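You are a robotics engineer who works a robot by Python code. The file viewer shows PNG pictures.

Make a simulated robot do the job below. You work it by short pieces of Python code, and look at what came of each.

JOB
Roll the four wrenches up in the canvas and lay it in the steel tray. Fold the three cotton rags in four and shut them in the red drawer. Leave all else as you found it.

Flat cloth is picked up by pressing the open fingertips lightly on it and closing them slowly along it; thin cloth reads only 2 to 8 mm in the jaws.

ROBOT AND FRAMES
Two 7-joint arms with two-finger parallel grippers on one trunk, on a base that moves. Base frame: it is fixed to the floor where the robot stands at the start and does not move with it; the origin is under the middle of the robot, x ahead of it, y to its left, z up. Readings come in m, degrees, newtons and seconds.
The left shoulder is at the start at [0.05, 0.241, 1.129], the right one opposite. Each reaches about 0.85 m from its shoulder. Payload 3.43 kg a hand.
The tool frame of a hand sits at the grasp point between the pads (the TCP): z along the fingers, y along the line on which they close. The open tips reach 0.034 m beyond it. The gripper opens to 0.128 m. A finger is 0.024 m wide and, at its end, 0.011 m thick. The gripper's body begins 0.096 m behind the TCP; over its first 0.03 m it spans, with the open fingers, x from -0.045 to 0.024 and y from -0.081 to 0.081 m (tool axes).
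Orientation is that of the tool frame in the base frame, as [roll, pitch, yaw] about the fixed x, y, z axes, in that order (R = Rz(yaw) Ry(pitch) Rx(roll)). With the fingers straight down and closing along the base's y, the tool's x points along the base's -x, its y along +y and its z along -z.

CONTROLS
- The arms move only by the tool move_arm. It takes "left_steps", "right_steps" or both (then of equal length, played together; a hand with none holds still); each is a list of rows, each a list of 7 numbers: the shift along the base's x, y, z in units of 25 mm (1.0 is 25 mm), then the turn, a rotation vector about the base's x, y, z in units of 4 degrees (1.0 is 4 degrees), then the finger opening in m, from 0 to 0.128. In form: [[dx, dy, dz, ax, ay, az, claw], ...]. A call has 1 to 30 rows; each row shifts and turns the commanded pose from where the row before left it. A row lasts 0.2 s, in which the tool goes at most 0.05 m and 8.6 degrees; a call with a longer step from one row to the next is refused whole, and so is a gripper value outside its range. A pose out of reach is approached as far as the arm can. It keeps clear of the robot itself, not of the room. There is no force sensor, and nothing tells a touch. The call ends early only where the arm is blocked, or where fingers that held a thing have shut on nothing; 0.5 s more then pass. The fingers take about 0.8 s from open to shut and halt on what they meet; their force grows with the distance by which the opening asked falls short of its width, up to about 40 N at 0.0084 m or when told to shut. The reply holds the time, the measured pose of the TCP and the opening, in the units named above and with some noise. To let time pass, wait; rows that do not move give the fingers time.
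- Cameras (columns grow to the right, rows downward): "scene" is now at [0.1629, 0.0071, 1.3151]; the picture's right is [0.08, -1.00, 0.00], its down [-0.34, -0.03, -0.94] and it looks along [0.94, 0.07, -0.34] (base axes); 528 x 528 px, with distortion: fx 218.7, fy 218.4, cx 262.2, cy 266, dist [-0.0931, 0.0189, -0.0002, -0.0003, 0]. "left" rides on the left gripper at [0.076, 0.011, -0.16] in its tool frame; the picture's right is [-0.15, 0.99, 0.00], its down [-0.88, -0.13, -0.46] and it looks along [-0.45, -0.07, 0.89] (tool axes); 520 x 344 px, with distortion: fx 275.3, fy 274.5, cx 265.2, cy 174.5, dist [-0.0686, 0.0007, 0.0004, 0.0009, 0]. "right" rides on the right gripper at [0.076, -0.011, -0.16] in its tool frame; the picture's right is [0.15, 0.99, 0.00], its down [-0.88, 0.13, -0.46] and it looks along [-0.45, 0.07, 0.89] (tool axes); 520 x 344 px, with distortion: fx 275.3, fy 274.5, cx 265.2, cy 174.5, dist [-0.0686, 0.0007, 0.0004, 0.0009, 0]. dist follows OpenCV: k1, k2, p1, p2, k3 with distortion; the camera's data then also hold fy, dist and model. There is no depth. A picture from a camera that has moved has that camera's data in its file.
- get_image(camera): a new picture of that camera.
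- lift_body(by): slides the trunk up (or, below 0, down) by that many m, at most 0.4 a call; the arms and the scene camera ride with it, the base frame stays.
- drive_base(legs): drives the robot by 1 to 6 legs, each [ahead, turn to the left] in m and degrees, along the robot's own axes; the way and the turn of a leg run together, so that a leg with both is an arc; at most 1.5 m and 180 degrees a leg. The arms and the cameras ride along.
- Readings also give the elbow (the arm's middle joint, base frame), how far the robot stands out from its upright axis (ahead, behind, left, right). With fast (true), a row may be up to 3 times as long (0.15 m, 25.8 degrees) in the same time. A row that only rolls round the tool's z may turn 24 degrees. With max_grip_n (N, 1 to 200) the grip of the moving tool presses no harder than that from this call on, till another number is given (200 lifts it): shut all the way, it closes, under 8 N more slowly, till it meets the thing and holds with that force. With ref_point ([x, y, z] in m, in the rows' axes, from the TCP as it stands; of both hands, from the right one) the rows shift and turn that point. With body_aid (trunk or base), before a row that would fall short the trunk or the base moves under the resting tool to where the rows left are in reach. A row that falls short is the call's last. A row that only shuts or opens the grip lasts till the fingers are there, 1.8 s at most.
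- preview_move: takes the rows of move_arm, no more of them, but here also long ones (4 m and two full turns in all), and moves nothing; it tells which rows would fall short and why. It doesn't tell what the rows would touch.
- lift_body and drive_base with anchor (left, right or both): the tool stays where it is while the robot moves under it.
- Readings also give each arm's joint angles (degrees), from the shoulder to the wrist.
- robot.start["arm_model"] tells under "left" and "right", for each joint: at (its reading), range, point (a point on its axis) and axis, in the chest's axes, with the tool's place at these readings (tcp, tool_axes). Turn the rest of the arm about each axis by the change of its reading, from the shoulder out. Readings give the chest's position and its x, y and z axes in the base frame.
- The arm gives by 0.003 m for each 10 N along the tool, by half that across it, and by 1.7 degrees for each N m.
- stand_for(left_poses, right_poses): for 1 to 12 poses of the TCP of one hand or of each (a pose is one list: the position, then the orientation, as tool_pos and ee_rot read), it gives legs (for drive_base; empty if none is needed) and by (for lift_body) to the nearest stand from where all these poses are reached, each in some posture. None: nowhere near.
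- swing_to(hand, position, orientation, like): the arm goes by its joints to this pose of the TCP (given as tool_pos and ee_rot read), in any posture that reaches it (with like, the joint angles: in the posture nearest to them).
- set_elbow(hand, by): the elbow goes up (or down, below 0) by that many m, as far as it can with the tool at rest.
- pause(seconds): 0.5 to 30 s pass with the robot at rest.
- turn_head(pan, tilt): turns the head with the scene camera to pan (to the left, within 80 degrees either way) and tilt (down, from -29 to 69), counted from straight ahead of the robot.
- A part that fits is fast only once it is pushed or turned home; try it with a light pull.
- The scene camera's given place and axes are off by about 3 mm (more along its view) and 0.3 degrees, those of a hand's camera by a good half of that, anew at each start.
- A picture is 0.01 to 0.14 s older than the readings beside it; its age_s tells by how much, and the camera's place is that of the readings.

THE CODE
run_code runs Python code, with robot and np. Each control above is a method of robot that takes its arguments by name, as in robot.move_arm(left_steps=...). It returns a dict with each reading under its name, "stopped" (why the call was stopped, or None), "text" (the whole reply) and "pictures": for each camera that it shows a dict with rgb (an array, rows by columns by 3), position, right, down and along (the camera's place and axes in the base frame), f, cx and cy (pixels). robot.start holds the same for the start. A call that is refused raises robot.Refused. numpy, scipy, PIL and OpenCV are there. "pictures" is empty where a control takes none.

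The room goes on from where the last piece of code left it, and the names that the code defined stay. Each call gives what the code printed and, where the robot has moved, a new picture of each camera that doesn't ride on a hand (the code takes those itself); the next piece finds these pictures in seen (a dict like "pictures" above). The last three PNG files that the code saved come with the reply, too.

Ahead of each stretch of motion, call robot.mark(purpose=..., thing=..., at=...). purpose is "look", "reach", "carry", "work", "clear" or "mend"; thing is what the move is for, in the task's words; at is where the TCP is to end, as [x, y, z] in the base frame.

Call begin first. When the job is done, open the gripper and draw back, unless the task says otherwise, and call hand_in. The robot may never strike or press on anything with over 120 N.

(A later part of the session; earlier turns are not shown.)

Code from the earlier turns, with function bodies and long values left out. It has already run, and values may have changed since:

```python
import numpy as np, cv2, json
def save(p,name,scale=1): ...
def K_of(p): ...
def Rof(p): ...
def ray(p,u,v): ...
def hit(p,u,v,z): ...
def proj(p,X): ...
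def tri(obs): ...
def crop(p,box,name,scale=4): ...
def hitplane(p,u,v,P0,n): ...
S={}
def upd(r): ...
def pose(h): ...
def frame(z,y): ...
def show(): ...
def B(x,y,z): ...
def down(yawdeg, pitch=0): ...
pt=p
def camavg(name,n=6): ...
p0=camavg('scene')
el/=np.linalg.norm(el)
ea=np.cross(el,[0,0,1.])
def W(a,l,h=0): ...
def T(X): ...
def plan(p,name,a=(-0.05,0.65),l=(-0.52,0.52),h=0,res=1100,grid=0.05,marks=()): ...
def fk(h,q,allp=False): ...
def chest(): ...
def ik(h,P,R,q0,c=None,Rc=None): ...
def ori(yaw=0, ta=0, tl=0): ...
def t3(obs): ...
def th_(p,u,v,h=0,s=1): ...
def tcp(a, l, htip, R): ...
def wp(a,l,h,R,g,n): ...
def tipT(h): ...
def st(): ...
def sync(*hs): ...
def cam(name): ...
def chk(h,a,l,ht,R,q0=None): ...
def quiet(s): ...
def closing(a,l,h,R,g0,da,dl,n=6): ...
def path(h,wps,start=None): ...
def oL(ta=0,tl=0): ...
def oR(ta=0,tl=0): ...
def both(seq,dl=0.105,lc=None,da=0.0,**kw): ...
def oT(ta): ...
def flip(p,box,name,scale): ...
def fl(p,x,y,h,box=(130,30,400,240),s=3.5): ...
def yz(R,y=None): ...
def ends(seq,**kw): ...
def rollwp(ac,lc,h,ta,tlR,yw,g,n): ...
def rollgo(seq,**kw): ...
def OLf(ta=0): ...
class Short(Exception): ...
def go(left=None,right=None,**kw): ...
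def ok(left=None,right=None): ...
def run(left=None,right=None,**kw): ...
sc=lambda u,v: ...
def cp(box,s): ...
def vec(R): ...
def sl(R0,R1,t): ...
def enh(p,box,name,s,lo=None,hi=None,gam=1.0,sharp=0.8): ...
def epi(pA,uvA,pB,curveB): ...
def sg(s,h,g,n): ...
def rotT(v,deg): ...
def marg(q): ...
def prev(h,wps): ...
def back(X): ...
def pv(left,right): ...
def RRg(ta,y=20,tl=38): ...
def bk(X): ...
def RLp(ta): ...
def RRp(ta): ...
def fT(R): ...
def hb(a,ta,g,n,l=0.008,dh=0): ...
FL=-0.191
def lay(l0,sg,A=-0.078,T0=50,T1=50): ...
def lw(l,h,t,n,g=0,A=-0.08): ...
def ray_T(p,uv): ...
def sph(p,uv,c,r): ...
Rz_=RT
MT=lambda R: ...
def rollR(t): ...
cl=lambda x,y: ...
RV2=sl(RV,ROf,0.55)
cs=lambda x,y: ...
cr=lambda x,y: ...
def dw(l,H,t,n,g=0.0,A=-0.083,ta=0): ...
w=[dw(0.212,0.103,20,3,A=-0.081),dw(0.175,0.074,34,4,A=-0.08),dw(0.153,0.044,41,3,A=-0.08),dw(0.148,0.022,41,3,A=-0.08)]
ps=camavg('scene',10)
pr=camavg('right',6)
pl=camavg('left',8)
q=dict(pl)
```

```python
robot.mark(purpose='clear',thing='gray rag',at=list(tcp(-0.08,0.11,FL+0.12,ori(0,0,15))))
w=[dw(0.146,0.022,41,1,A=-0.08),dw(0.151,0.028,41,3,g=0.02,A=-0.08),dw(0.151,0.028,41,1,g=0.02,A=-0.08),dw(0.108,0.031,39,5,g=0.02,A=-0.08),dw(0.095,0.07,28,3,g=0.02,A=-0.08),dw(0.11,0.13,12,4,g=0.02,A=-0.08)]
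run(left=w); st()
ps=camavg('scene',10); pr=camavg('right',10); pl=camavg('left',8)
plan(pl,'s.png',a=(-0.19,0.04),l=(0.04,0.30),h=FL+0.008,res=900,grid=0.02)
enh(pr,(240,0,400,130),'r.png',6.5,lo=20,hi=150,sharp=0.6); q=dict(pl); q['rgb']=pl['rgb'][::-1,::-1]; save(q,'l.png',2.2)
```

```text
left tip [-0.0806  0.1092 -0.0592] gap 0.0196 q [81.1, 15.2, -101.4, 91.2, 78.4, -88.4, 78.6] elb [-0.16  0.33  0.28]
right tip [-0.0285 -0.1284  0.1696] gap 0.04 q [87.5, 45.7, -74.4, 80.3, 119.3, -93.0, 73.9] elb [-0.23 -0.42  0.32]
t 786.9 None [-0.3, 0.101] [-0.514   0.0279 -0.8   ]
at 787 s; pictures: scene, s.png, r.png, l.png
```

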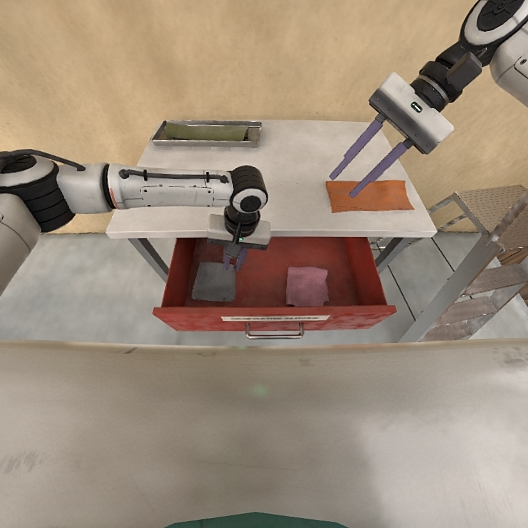

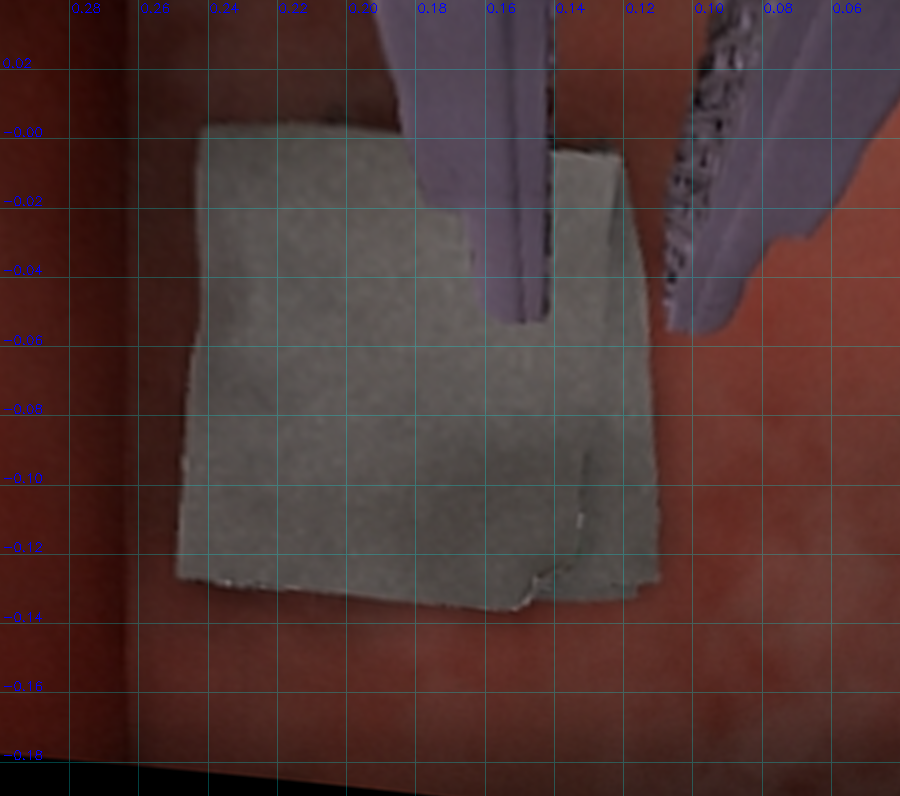

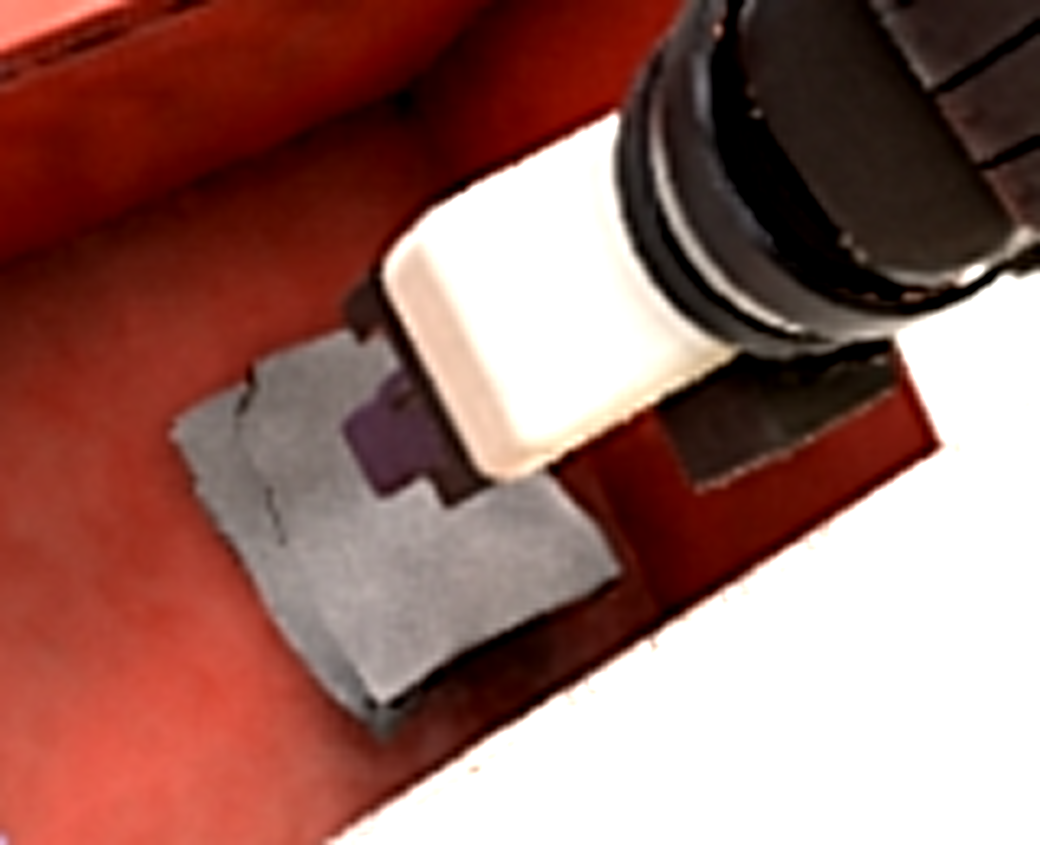

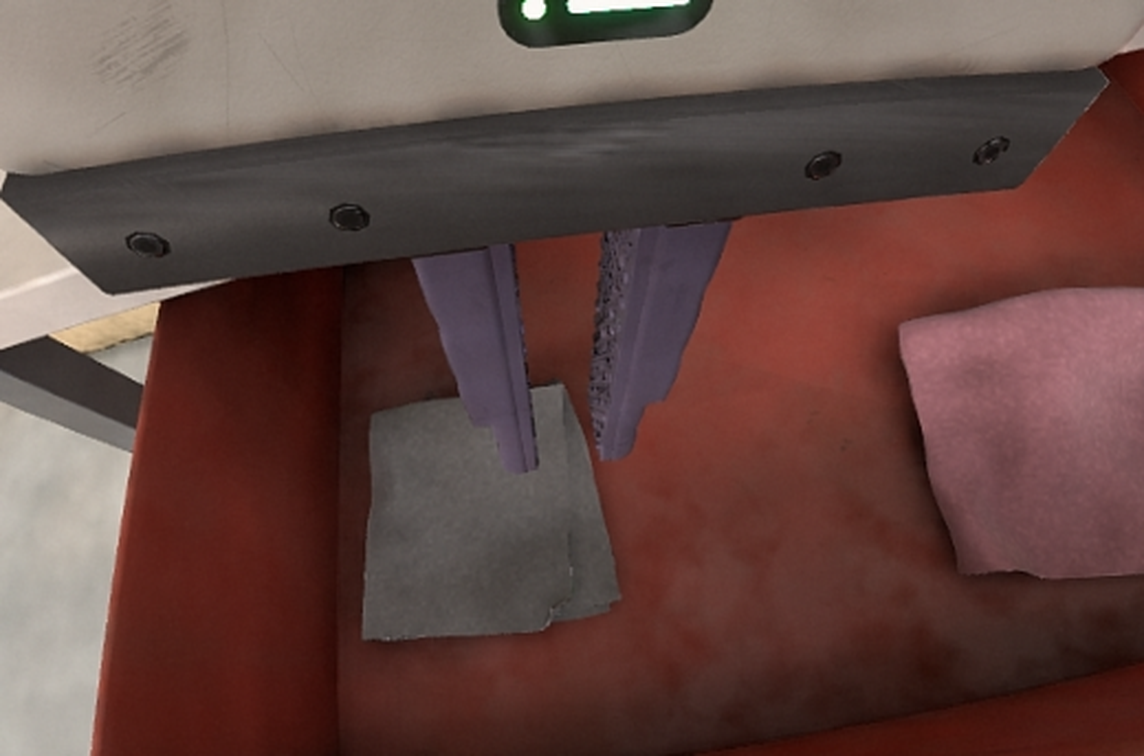

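```python
cr=lambda x,y:(240+x/6.5-0.42,y/6.5-0.42); cl=lambda x,y:(519-(x/2.2-0.27),343-(y/2.2-0.27))
for n,(l_,r_) in dict(far_right_top=((562,383),(385,705)),far_left=((371,412),(622,572)),near_right=((620,600),(185,470)),near_top=((548,629),(255,365))).items():
    X,e=t3([(pl,*cl(*l_)),(pr,*cr(*r_))]); print(n,X,'above floor',round(X[2]-FL,3),e)
plan(ps,'a.png',a=(-0.02,0.26),l=(-0.52,-0.12),h=0.002,res=1000,grid=0.02)
save(ps,'s.png',2)
print(S['stands out'])
```

```text
far_right_top [-0.014   0.1191 -0.1593] above floor 0.032 [0.0018 0.0018]
far_left [-0.0102  0.2268 -0.1523] above floor 0.039 [0.0008 0.0008]
near_right [-0.1203  0.1141 -0.1962] above floor -0.005 [0.0071 0.0071]
near_top [-0.1341  0.148  -0.1774] above floor 0.014 [0.0025 0.0025]
[0.59, 0.28, 0.36, 0.52]
at 787 s; pictures: a.png, s.png
```

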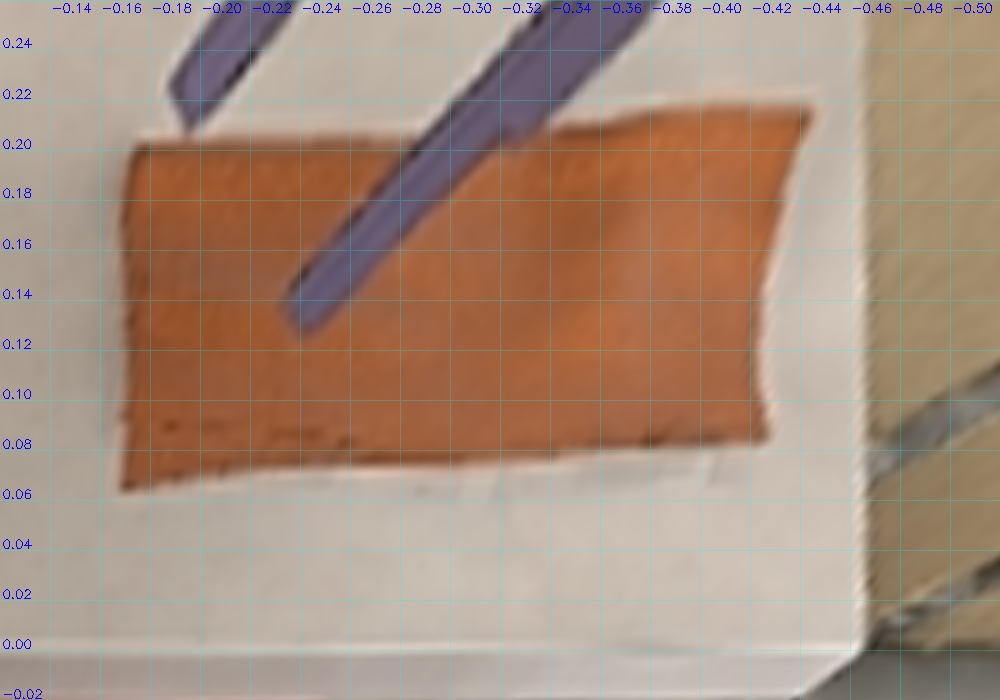

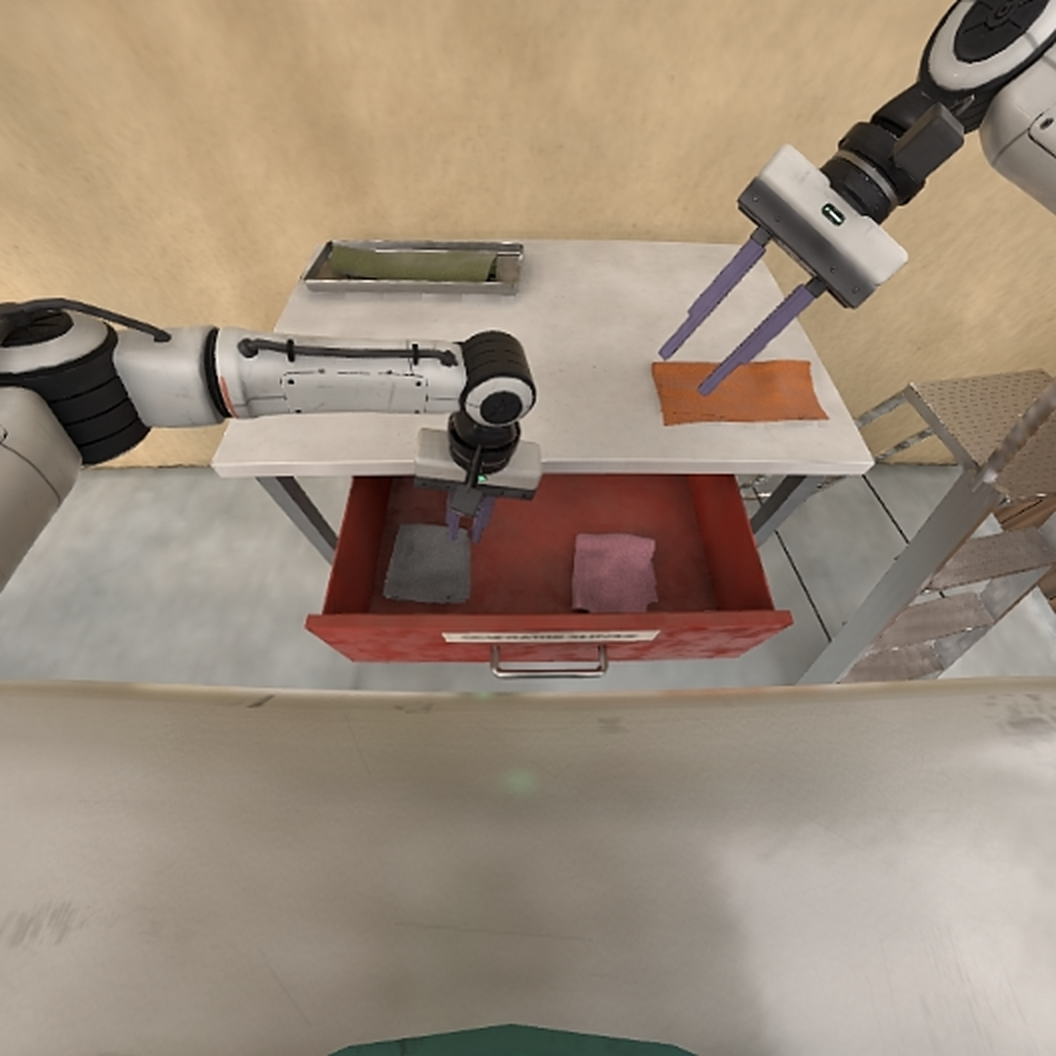

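```python
cr2=lambda x,y:(x/2-0.25,y/2-0.25)
save(pr,'r.png',2)
enh(pr,(125,75,240,190),'a.png',8,lo=20,hi=190,sharp=0.7)
enh(ps,(185,255,340,312),'b.png',8,lo=20,hi=160,sharp=0.8)
```

```text
at 787 s; pictures: r.png, a.png, b.png
```

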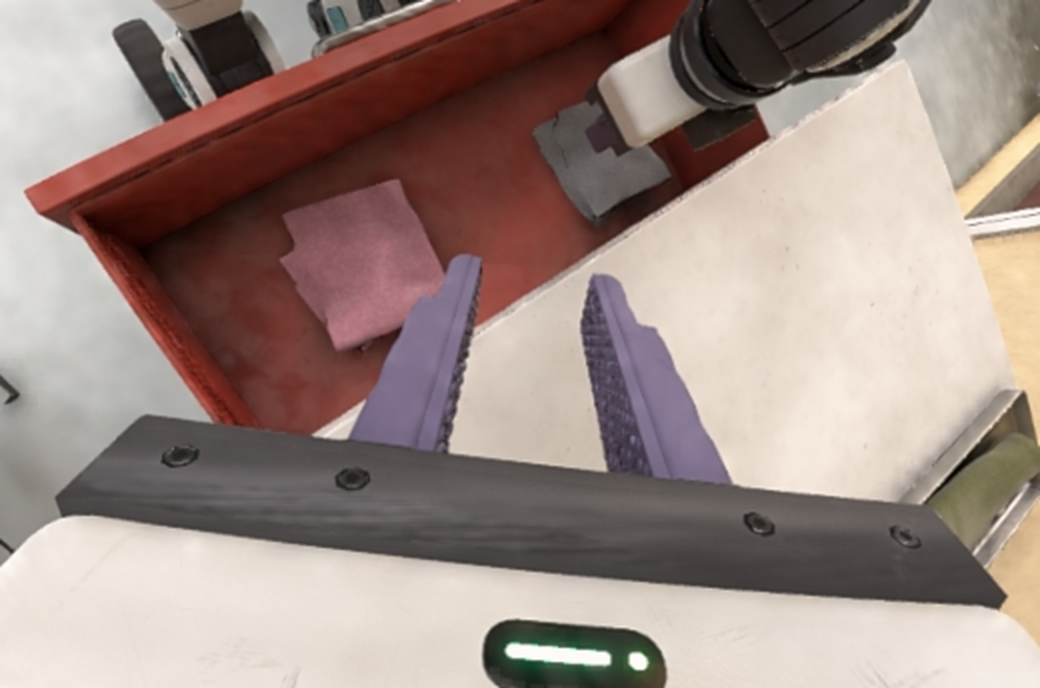

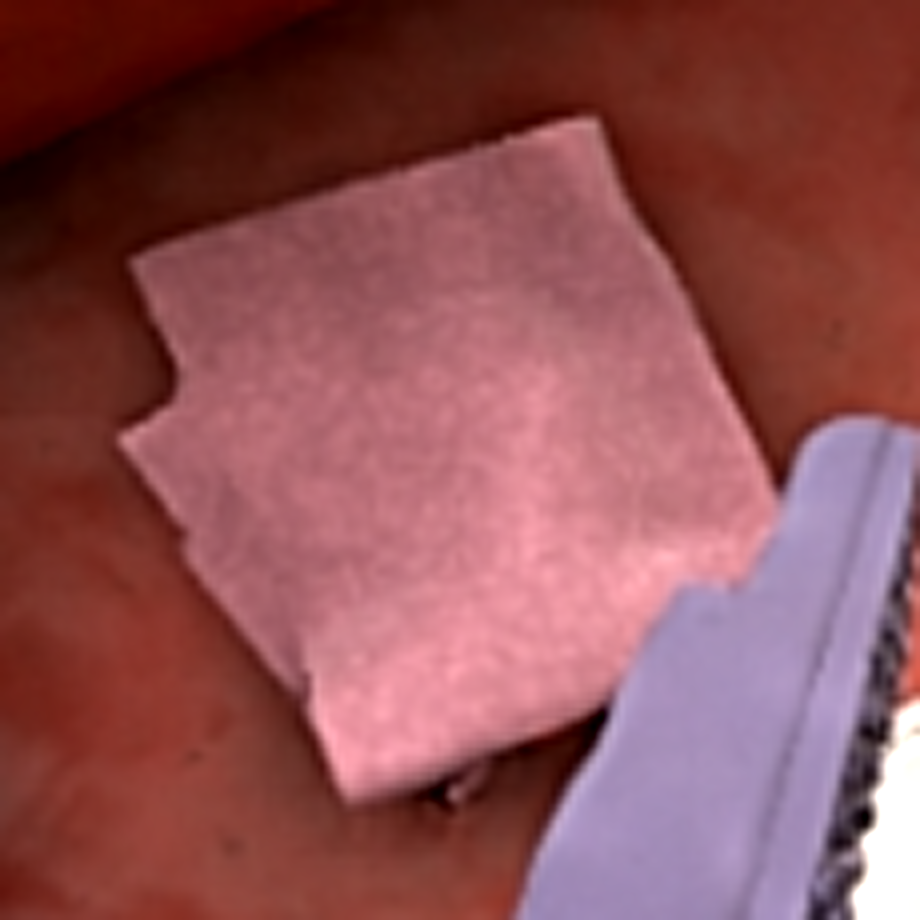

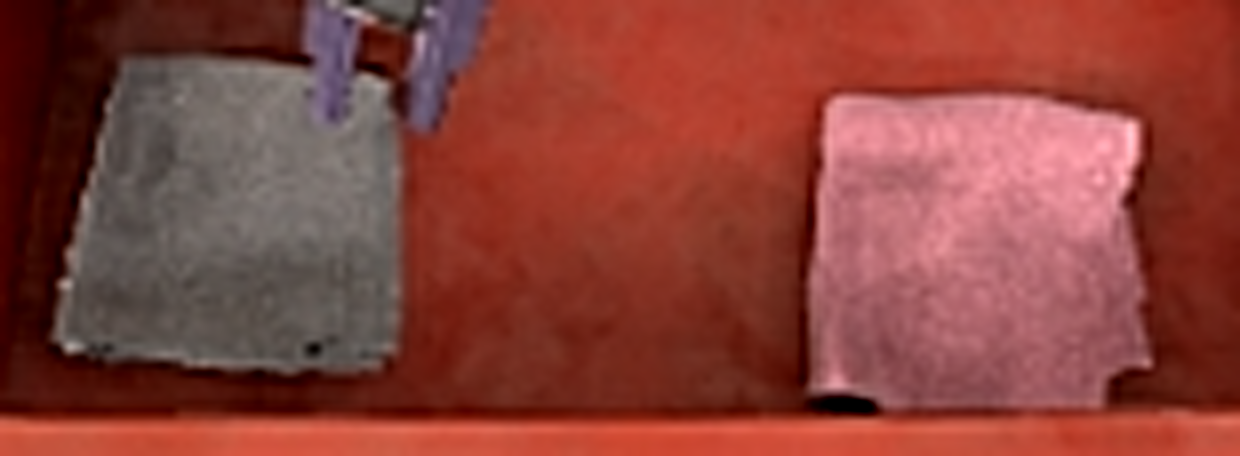

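```python
ca=lambda x,y:(125+x/8-0.44,75+y/8-0.44); cb=lambda x,y:(185+x/8-0.44,255+y/8-0.44)
for n,obs in dict(pink_far_right=[(pr,*ca(347,802)),(ps,*cb(1138,120))],pink_near_left=[(pr,*ca(597,118)),(ps,*cb(810,395))],pink_bottom_corner=[(pr,*ca(120,440)),(ps,*cb(1150,366))],
    pink_far_left=[(pl,*cl(900,325)),(ps,*cb(828,97))],gray_far_left=[(pr,*cr(622,572)),(ps,*cb(122,58))],gray_near_left=[(pl,*cl(362,639)),(ps,*cb(55,347))]).items():
    X,e=t3(obs); print(n,X,'above floor',round(X[2]-FL,3),e)
```

```text
pink_far_right [-0.0334 -0.1824 -0.1608] above floor 0.03 [0.0022 0.0022]
pink_near_left [-0.1431 -0.0438 -0.1796] above floor 0.011 [0.002 0.002]
pink_bottom_corner [-0.1299 -0.1794 -0.186 ] above floor 0.005 [0.0019 0.0019]
pink_far_left [-0.0318 -0.0518 -0.1434] above floor 0.048 [0.0009 0.0009]
gray_far_left [-0.0077  0.2326 -0.1544] above floor 0.037 [0.0029 0.0029]
gray_near_left [-0.1256  0.2477 -0.1753] above floor 0.016 [0.0028 0.0028]
at 787 s; pictures: none, as the robot has not moved
```

```python
RO=ori(2,25,0); RPt=ori(0,12,0)
robot.mark(purpose='work',thing='pink rag: pat the fold flat',at=list(tcp(-0.043,-0.095,FL+0.012,RPt)))
chk('left',-0.043,-0.095,FL+0.012,RPt); chk('right',0.2,-0.345,0.006,RO); chk('right',0.2,-0.417,0.006,RO)
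wl=[wp(-0.065,0.0,FL+0.11,ori(0,7,5),0.04,5),wp(-0.046,-0.092,FL+0.065,RPt,0.05,5),wp(-0.043,-0.095,FL+0.022,RPt,0.05,3),wp(-0.043,-0.095,FL+0.011,RPt,0.05,2),wp(-0.043,-0.095,FL+0.011,RPt,0.05,2),wp(-0.05,-0.092,FL+0.07,RPt,0.05,3),wp(-0.07,-0.06,FL+0.16,ori(0,8,-5),0.05,4)]
wr=[wp(0.10,-0.27,0.13,sl(RV2,RO,0.6),0.05,8),wp(0.175,-0.34,0.06,RO,0.05,8)]
run(left=wl,right=wr); st()
ps=camavg('scene',10); pr=camavg('right',6); pl=camavg('left',6)
plan(pr,'a.png',a=(0.0,0.28),l=(-0.52,-0.14),h=0.002,res=1000,grid=0.02)
save(pr,'r.png',2); q=dict(pl); q['rgb']=pl['rgb'][::-1,::-1]; save(q,'l.png',2.2)
```

```text
left (-0.043, -0.095, -0.179) 0.0 0.0 [  61.  -16. -100.   50.   57.  -68.   76.] [-0.21  0.17  0.19]
right (0.2, -0.345, 0.006) 0.0 0.0 [ 80.  38. -86.  50.  79. -59.  12.] [-0.21 -0.39  0.29]
right (0.2, -0.417, 0.006) 0.0 0.0 [ 80.  39. -85.  38.  87. -58.  -4.] [-0.21 -0.39  0.29]
PREVIEW: left hand would fall short: row 14, 15 (row 14: the arm would meet the robot's body; short by 0.005 m and 0.0 degrees; another posture of the arm reaches the last pose; with body_aid the robot looks for a place from which the rows are in reach)
Traceback (most recent call last):
  File "code241", line 6, in <module>
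    run(left=wl,right=wr); st()
    ~~~^^^^^^^^^^^^^^^^^^
  File "code99", line 19, in run
    if not ok(left,right): raise Short('preview')
                           ^^^^^^^^^^^^^^^^^^^^^^
Short: preview
at 787 s; pictures: scene
```

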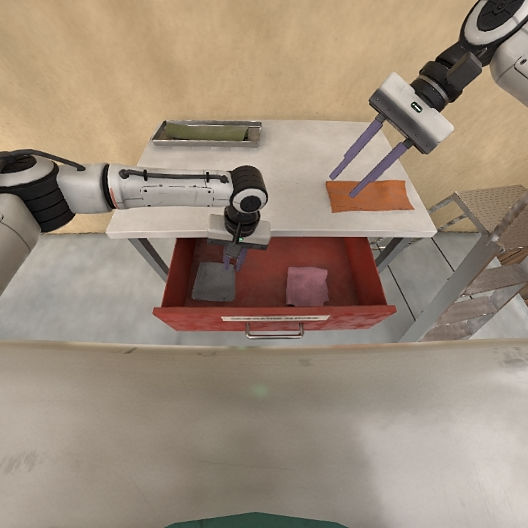

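```python
RPt=ori(0,12,-14)
wl=[wp(-0.065,0.01,FL+0.11,ori(0,7,-2),0.02,5),wp(-0.046,-0.066,FL+0.07,RPt,0.02,5),wp(-0.043,-0.073,FL+0.026,RPt,0.02,3),wp(-0.043,-0.075,FL+0.015,RPt,0.02,2),wp(-0.043,-0.075,FL+0.015,RPt,0.02,2),wp(-0.048,-0.068,FL+0.07,RPt,0.02,3),wp(-0.07,-0.03,FL+0.16,ori(0,8,-14),0.03,4)]
run(left=wl,right=wr); st()
ps=camavg('scene',10); pr=camavg('right',6); pl=camavg('left',6)
plan(pr,'a.png',a=(0.0,0.28),l=(-0.52,-0.14),h=0.002,res=1000,grid=0.02)
save(pr,'r.png',2); q=dict(pl); q['rgb']=pl['rgb'][::-1,::-1]; save(q,'l.png',2.2)
```

```text
left tip [-0.0711 -0.0301 -0.0303] gap 0.0295 q [77.1, 14.4, -93.1, 96.2, 70.9, -70.2, 83.2] elb [-0.16  0.33  0.26]
right tip [ 0.1763 -0.3388  0.0598] gap 0.0499 q [84.9, 44.8, -85.3, 63.2, 78.4, -65.6, 17.6] elb [-0.23 -0.42  0.31]
t 792.3 None [-0.3, 0.101] [-0.514   0.0279 -0.8   ]
at 792 s; pictures: scene, a.png, r.png, l.png
```

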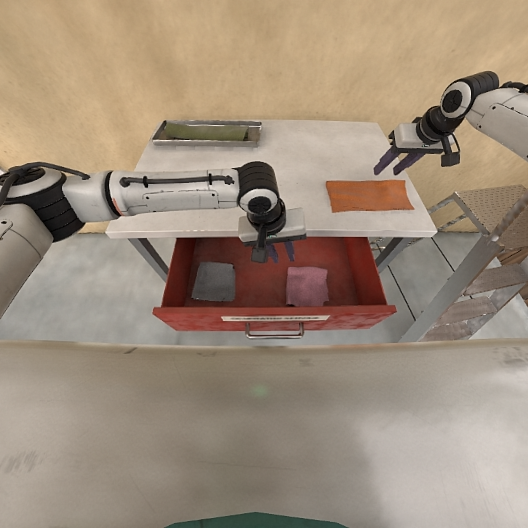

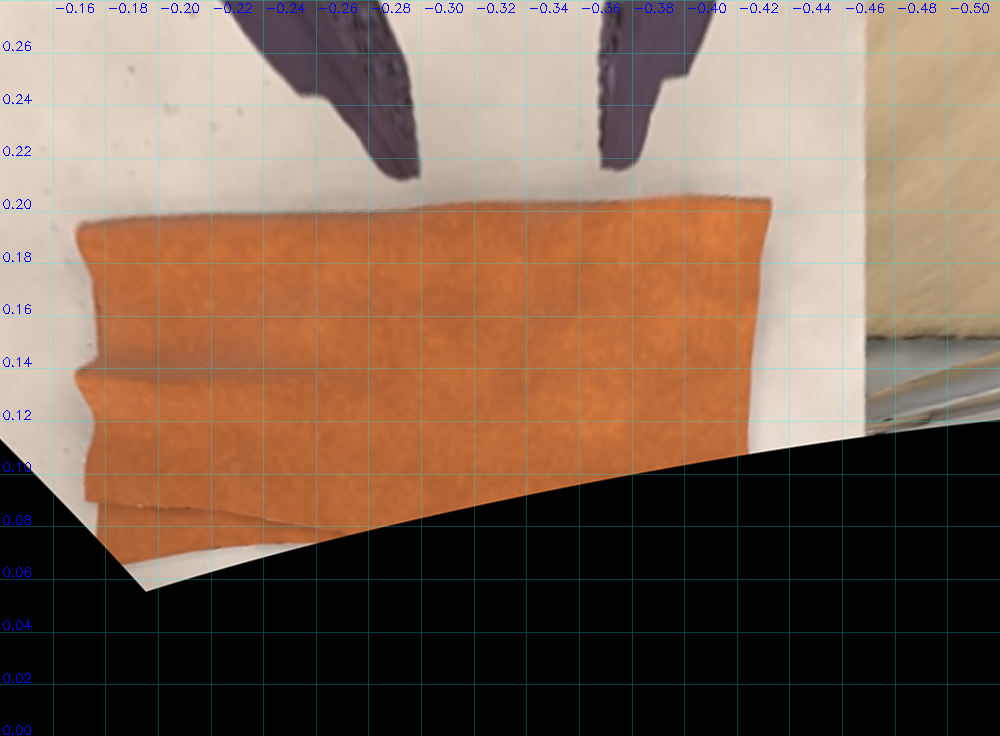

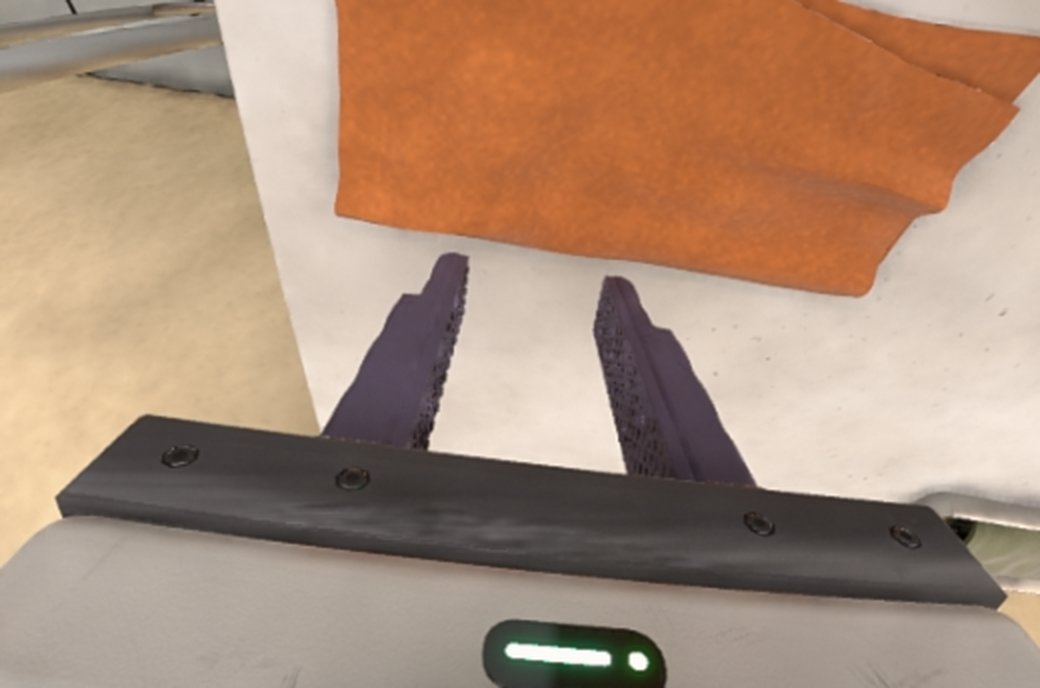

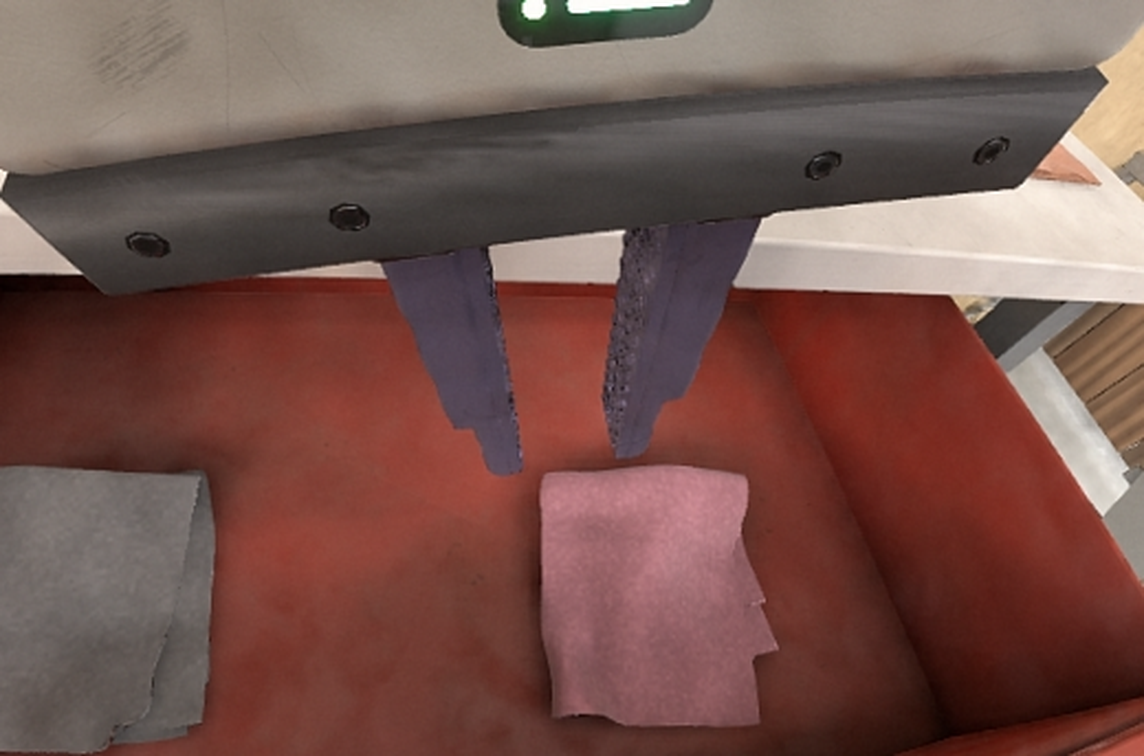

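```python
for k,v_ in list(globals().items()):
    if isinstance(v_,dict) and 'rgb' in v_ and 'position' in v_ and np.asarray(v_['rgb']).shape[0]==528:
        X=T(v_['position']); d=np.array(v_['along'])
        if np.linalg.norm(X[:2])<2.5: print(k,X.round(2),np.round([d@ea,d@el,d[2]],2))
```

```text
pf [ 1.06 -2.25  0.52] [-0.89  0.38 -0.26]
ps [-0.37  0.03  0.46] [ 0.5  -0.   -0.87]
pt [-0.33  0.65  0.6 ] [ 0.46 -0.73 -0.5 ]
p0 [-0.27  0.03  0.57] [ 0.67  0.   -0.74]
p1 [-0.1   0.03  0.56] [ 0.5  -0.   -0.87]
ps_g0 [-0.1   0.03  0.56] [ 0.5  -0.   -0.87]
ps_p1 [-0.1   0.03  0.56] [ 0.5  -0.   -0.87]
psA [-0.37  0.03  0.46] [ 0.5  -0.   -0.87]
at 792 s; pictures: none, as the robot has not moved
```

```python
enh(ps,(368,150,528,360),'a.png',4.5,sharp=0.5)
enh(p0,(340,200,528,528),'b.png',3,sharp=0.5)
save(pt,'c.png',2)
```

```text
at 792 s; pictures: a.png, b.png, c.png
```

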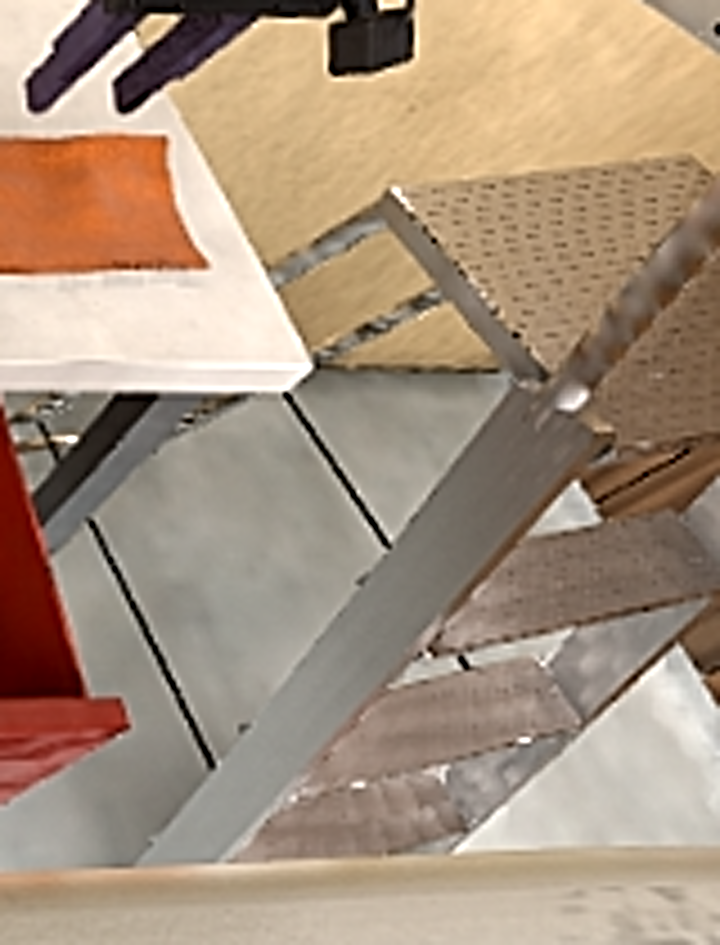

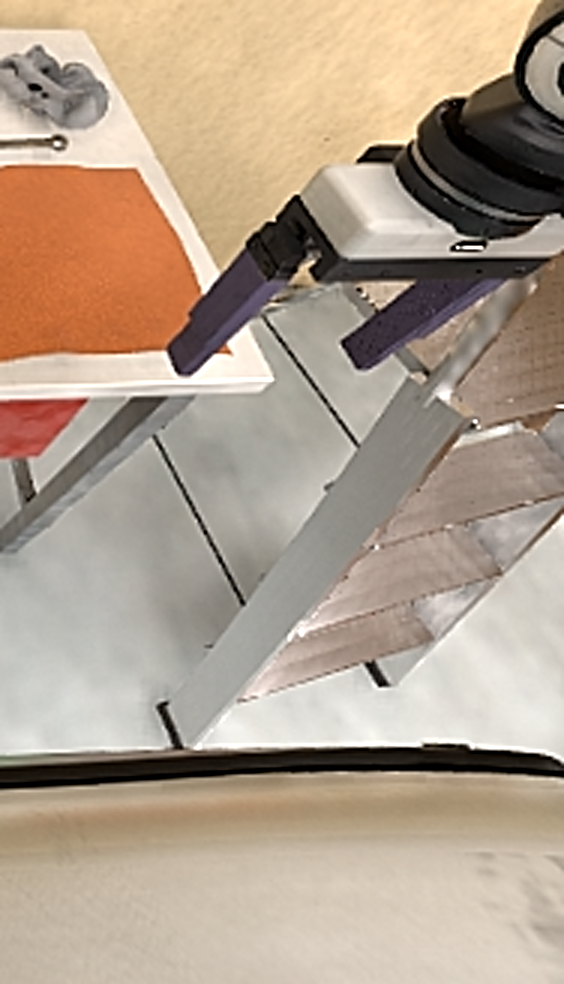

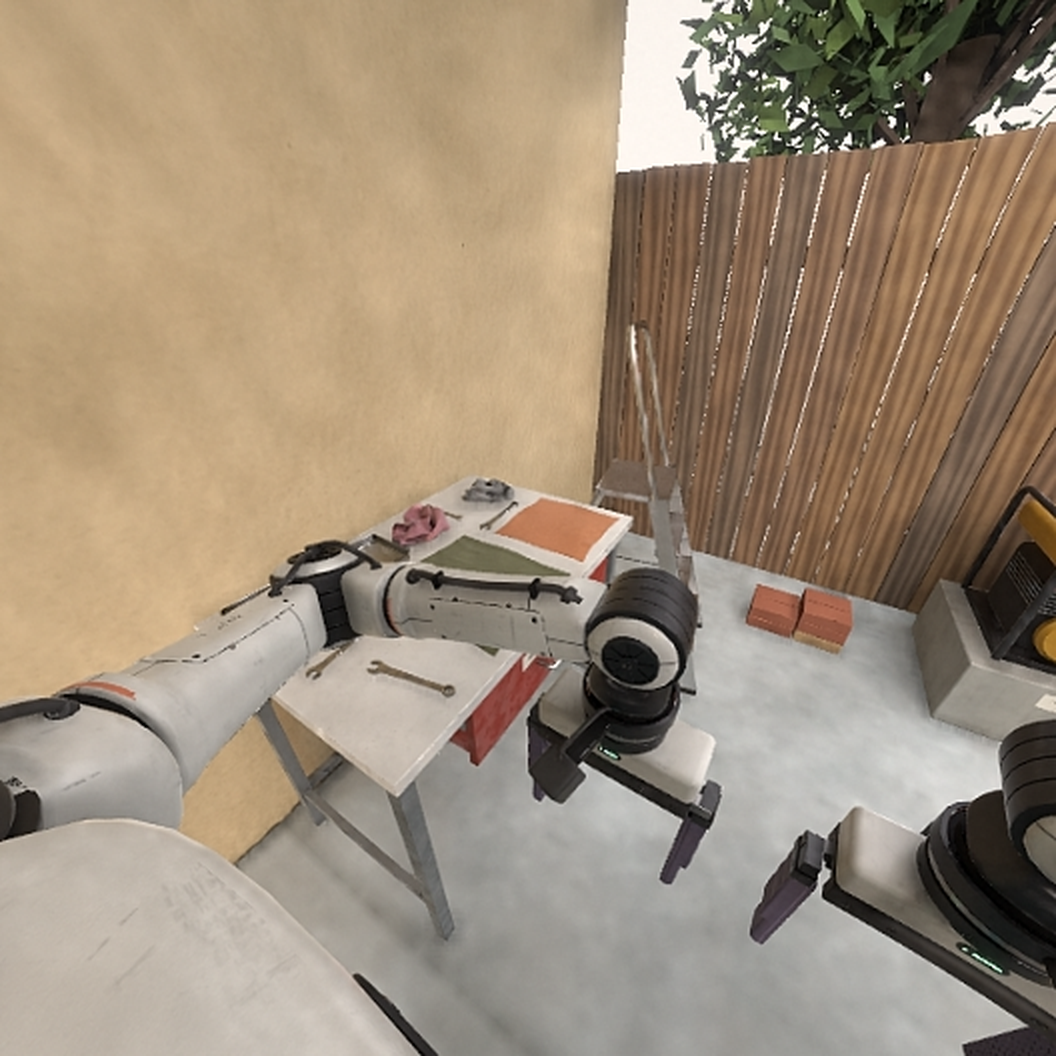

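```python
ca=lambda x,y:(368+x/4.5-0.39,150+y/4.5-0.39); cb=lambda x,y:(340+x/3-0.33,200+y/3-0.33)
print('stile top near',t3([(ps,*ca(605,432)),(p0,*cb(470,420))]))
print('stile top far',t3([(ps,*ca(515,378)),(p0,*cb(412,375)),(pt,652/2,503/2)]))
print('platform far',t3([(ps,*ca(390,190)),(pt,598/2,487/2)]))
print('step',t3([(ps,*ca(430,652)),(p0,*cb(375,547))]))
print('foot',th_(p0,*cb(178,745),-0.8),th_(p0,*cb(162,705),-0.8))
# side clamp: fingers ahead and 12 deg down, closing vertically, camera on the left
RK=Rz_((1,0,-0.2),(0,1,0)); RK2=Rz_((1,0,-0.2),(0,-1,0))
for R_ in (RK,RK2):
    print(vec(R_), np.degrees((R_*RO.inv()).magnitude()))
    q_=None
    for t in (0.25,0.5,0.75,1): q_=chk('right',0.2-0.14*t,-0.42-0.065*t,0.08*np.sin(np.pi*t*0.9),sl(RO,R_,t),q_)
    q_=chk('right',0.125,-0.485,0.0,R_,q_)
```

```text
stile top near (array([-0.0475, -0.6498,  0.0013]), array([0.0005, 0.0005]))
stile top far (array([ 0.0019, -0.6286, -0.0116]), array([0.0037, 0.0059, 0.0081]))
platform far (array([ 0.1785, -0.6154, -0.0028]), array([0.0029, 0.0029]))
step (array([-0.115 , -0.6565, -0.1919]), array([0.0011, 0.0011]))
foot [-0.2829 -0.6647 -0.8   ] [-0.2251 -0.6567 -0.8   ]
[array([0., 1., 0.]), array([ 0.2 , -0.  ,  0.98]), array([ 0.98, -0.  , -0.2 ])] 103.39754527215786
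right (0.165, -0.43624999999999997, np.float64(0.05195584386641469)) 0.0 0.0 [ 75.  60. -78.  63.  93. -49.  16.] [-0.3  -0.47  0.29]
right (0.13, -0.4525, np.float64(0.07901506724761102)) 0.0 0.0 [ 67.  76. -77.  80. 104. -29.  30.] [-0.37 -0.51  0.3 ]
right (0.095, -0.46875, np.float64(0.06821121314832738)) 0.0 0.0 [ 19.  82. -40.  90. 134.  -4.  18.] [-0.43 -0.52  0.28]
right (0.06, -0.485, np.float64(0.0247213595499958)) 0.0 0.0 [ -4.  77. -30.  92.  98.  24.  69.] [-0.45 -0.51  0.25]
right (0.125, -0.485, 0.0) 0.0 0.0 [ 16.  64. -40.  76.  82.  15.  78.] [-0.41 -0.48  0.19]
[array([ 0., -1.,  0.]), array([-0.2 , -0.  , -0.98]), array([ 0.98,  0.  , -0.2 ])] 100.14505782315655
right (0.165, -0.43624999999999997, np.float64(0.05195584386641469)) 0.0 0.0 [ 81.  59. -89.  76.  64. -51.   6.] [-0.29 -0.47  0.3 ]
right (0.13, -0.4525, np.float64(0.07901506724761102)) 0.0 0.0 [ 77.  73. -90.  96.  39. -42.   8.] [-0.36 -0.5   0.3 ]
right (0.095, -0.46875, np.float64(0.06821121314832738)) 0.0 0.0 [ 65.  83. -91. 103.  -6. -28.  27.] [-0.41 -0.51  0.3 ]
right (0.06, -0.485, np.float64(0.0247213595499958)) 0.0 0.0 [  56.   82. -101.   92.  -75.  -35.   73.] [-0.41 -0.51  0.29]
right (0.125, -0.485, 0.0) 0.0 0.0 [  57.   70. -100.   76.  -78.  -32.   79.] [-0.36 -0.49  0.26]
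at 792 s; pictures: none, as the robot has not moved
```

```python
def trace(h,poses,n=4):
    q_=S[h+'_joint angles']
    for (P0,R0),(P1,R1) in zip(poses[:-1],poses[1:]):
        for t in np.arange(1,n+1)/n:
            P=np.array(P0)*(1-t)+np.array(P1)*t
            q_,e,er,elb=ik(h,tcp(*P,sl(R0,R1,t)),sl(R0,R1,t),q_); print(P.round(3),round(e,1),round(er,1),q_.round(0),T(elb).round(2))
        print()
for nm,xh,xh2 in (('cam left',(0,1,0),(0,0,-1)),('cam right',(0,-1,0),(0,0,1))):
    RK=Rz_((1,0,-0.45),xh); RVo=Rz_((0.35,0.94,-0.2),xh2)
    print(nm)
    trace('right',[((0.2,-0.42,0.03),RO),((0.05,-0.485,0.03),RK),((0.125,-0.485,0.0),RK),((0.05,-0.33,0.2),sl(RK,RVo,0.5)),((-0.10,0.0,0.15),RVo)],3)
```

```text
cam left
[ 0.15  -0.442  0.03 ] 0.0 0.0 [ 73.  63. -80.  68.  92. -44.  26.] [-0.31 -0.48  0.28]
[ 0.1   -0.463  0.03 ] 0.0 0.0 [ 63.  80. -84.  86.  95. -17.  55.] [-0.39 -0.51  0.3 ]
[ 0.05  -0.485  0.03 ] 0.0 0.0 [ 57.  89. -92.  99. 133.  15.  46.] [-0.44 -0.52  0.31]

[ 0.075 -0.485  0.02 ] 0.0 0.0 [ 57.  84. -92.  94. 134.  14.  45.] [-0.42 -0.52  0.3 ]
[ 0.1   -0.485  0.01 ] 0.0 0.0 [ 58.  79. -91.  88. 133.  13.  46.] [-0.4  -0.51  0.29]
[ 0.125 -0.485  0.   ] 0.0 0.0 [ 57.  74. -89.  81. 131.  11.  48.] [-0.37 -0.5   0.27]

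[ 0.1   -0.433  0.067] 0.0 0.0 [ 57.  82. -90.  93.  96.  18.  65.] [-0.41 -0.51  0.29]
[ 0.075 -0.382  0.133] 0.0 0.0 [ 60.  88. -89. 101.  67.  22.  76.] [-0.44 -0.52  0.31]
[ 0.05 -0.33  0.2 ] 0.0 0.0 [ 62.  92. -84. 105.  37.  26.  90.] [-0.45 -0.52  0.33]

[ 0.    -0.22   0.183] 0.0 0.0 [ 60.  89. -86. 114.  36.  27.  69.] [-0.44 -0.52  0.32]
[-0.05  -0.11   0.167] 0.0 0.0 [ 60.  83. -87. 123.  25.  21.  58.] [-0.41 -0.51  0.3 ]
[-0.1   0.    0.15] 0.0 0.0 [  74.   70. -101.  129.   11.    8.   56.] [-0.34 -0.49  0.29]

cam right
[ 0.15  -0.442  0.03 ] 0.0 0.0 [ 80.  62. -91.  79.  63. -47.   0.] [-0.3  -0.47  0.3 ]
[ 0.1   -0.463  0.03 ] 0.0 0.0 [ 71.  78. -93.  97.  31. -30.  -0.] [-0.38 -0.51  0.3 ]
[ 0.05  -0.485  0.03 ] 0.0 0.0 [ 62.  89. -97.  99. -47. -15.  46.] [-0.44 -0.52  0.31]

[ 0.075 -0.485  0.02 ] 0.0 0.0 [ 62.  84. -97.  94. -47. -14.  47.] [-0.42 -0.52  0.3 ]
[ 0.1   -0.485  0.01 ] 0.0 0.0 [ 62.  79. -96.  88. -48. -13.  49.] [-0.39 -0.51  0.29]
[ 0.125 -0.485  0.   ] 0.0 0.0 [ 61.  74. -94.  81. -51. -12.  52.] [-0.37 -0.5   0.28]

[ 0.1   -0.433  0.067] 0.0 0.0 [ 61.  82. -94.  93. -84. -18.  65.] [-0.41 -0.51  0.3 ]
[ 0.075 -0.382  0.133] 0.0 0.0 [  64.   88.  -93.  101. -113.  -22.   76.] [-0.44 -0.52  0.31]
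[ 0.05 -0.33  0.2 ] 0.0 0.0 [  66.   92.  -88.  105. -143.  -26.   90.] [-0.45 -0.52  0.33]

[ 0.    -0.22   0.183] 0.0 0.0 [  64.   89.  -90.  114. -144.  -27.   69.] [-0.44 -0.52  0.32]
[-0.05  -0.11   0.167] 0.0 0.0 [  63.   83.  -90.  123. -154.  -21.   57.] [-0.41 -0.51  0.3 ]
[-0.1   0.    0.15] 0.0 0.0 [  77.   69. -103.  129. -163.   -8.   51.] [-0.34 -0.49  0.29]
at 792 s; pictures: none, as the robot has not moved
```

```python
robot.mark(purpose='work',thing='orange rag: slide its end over the bench edge',at=list(tcp(0.203,-0.412,0.0062,RO)))
wr=[wp(0.198,-0.335,0.02,RO,0.05,3),wp(0.200,-0.335,0.0062,RO,0.05,3),wp(0.200,-0.335,0.0062,RO,0.05,1),wp(0.203,-0.412,0.0062,RO,0.05,12)]
run(right=wr); st()
ps=camavg('scene',8); pr=camavg('right',6)
plan(pr,'a.png',a=(0.0,0.28),l=(-0.56,-0.18),h=0.002,res=1000,grid=0.02)
plan(ps,'b.png',a=(0.0,0.28),l=(-0.56,-0.18),h=0.002,res=1000,grid=0.02)
save(pr,'r.png',2)
```

```text
left tip [-0.0713 -0.0299 -0.0302] gap 0.0295 q [77.1, 14.5, -93.1, 96.2, 70.9, -70.2, 83.2] elb [-0.16  0.33  0.26]
right tip [ 0.2036 -0.4102  0.0072] gap 0.0501 q [78.7, 37.3, -79.3, 35.9, 83.4, -60.0, -4.8] elb [-0.21 -0.38  0.28]
t 796.4 None [-0.3, 0.101] [-0.514   0.0279 -0.8   ]
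at 797 s; pictures: scene, a.png, b.png, r.png
```

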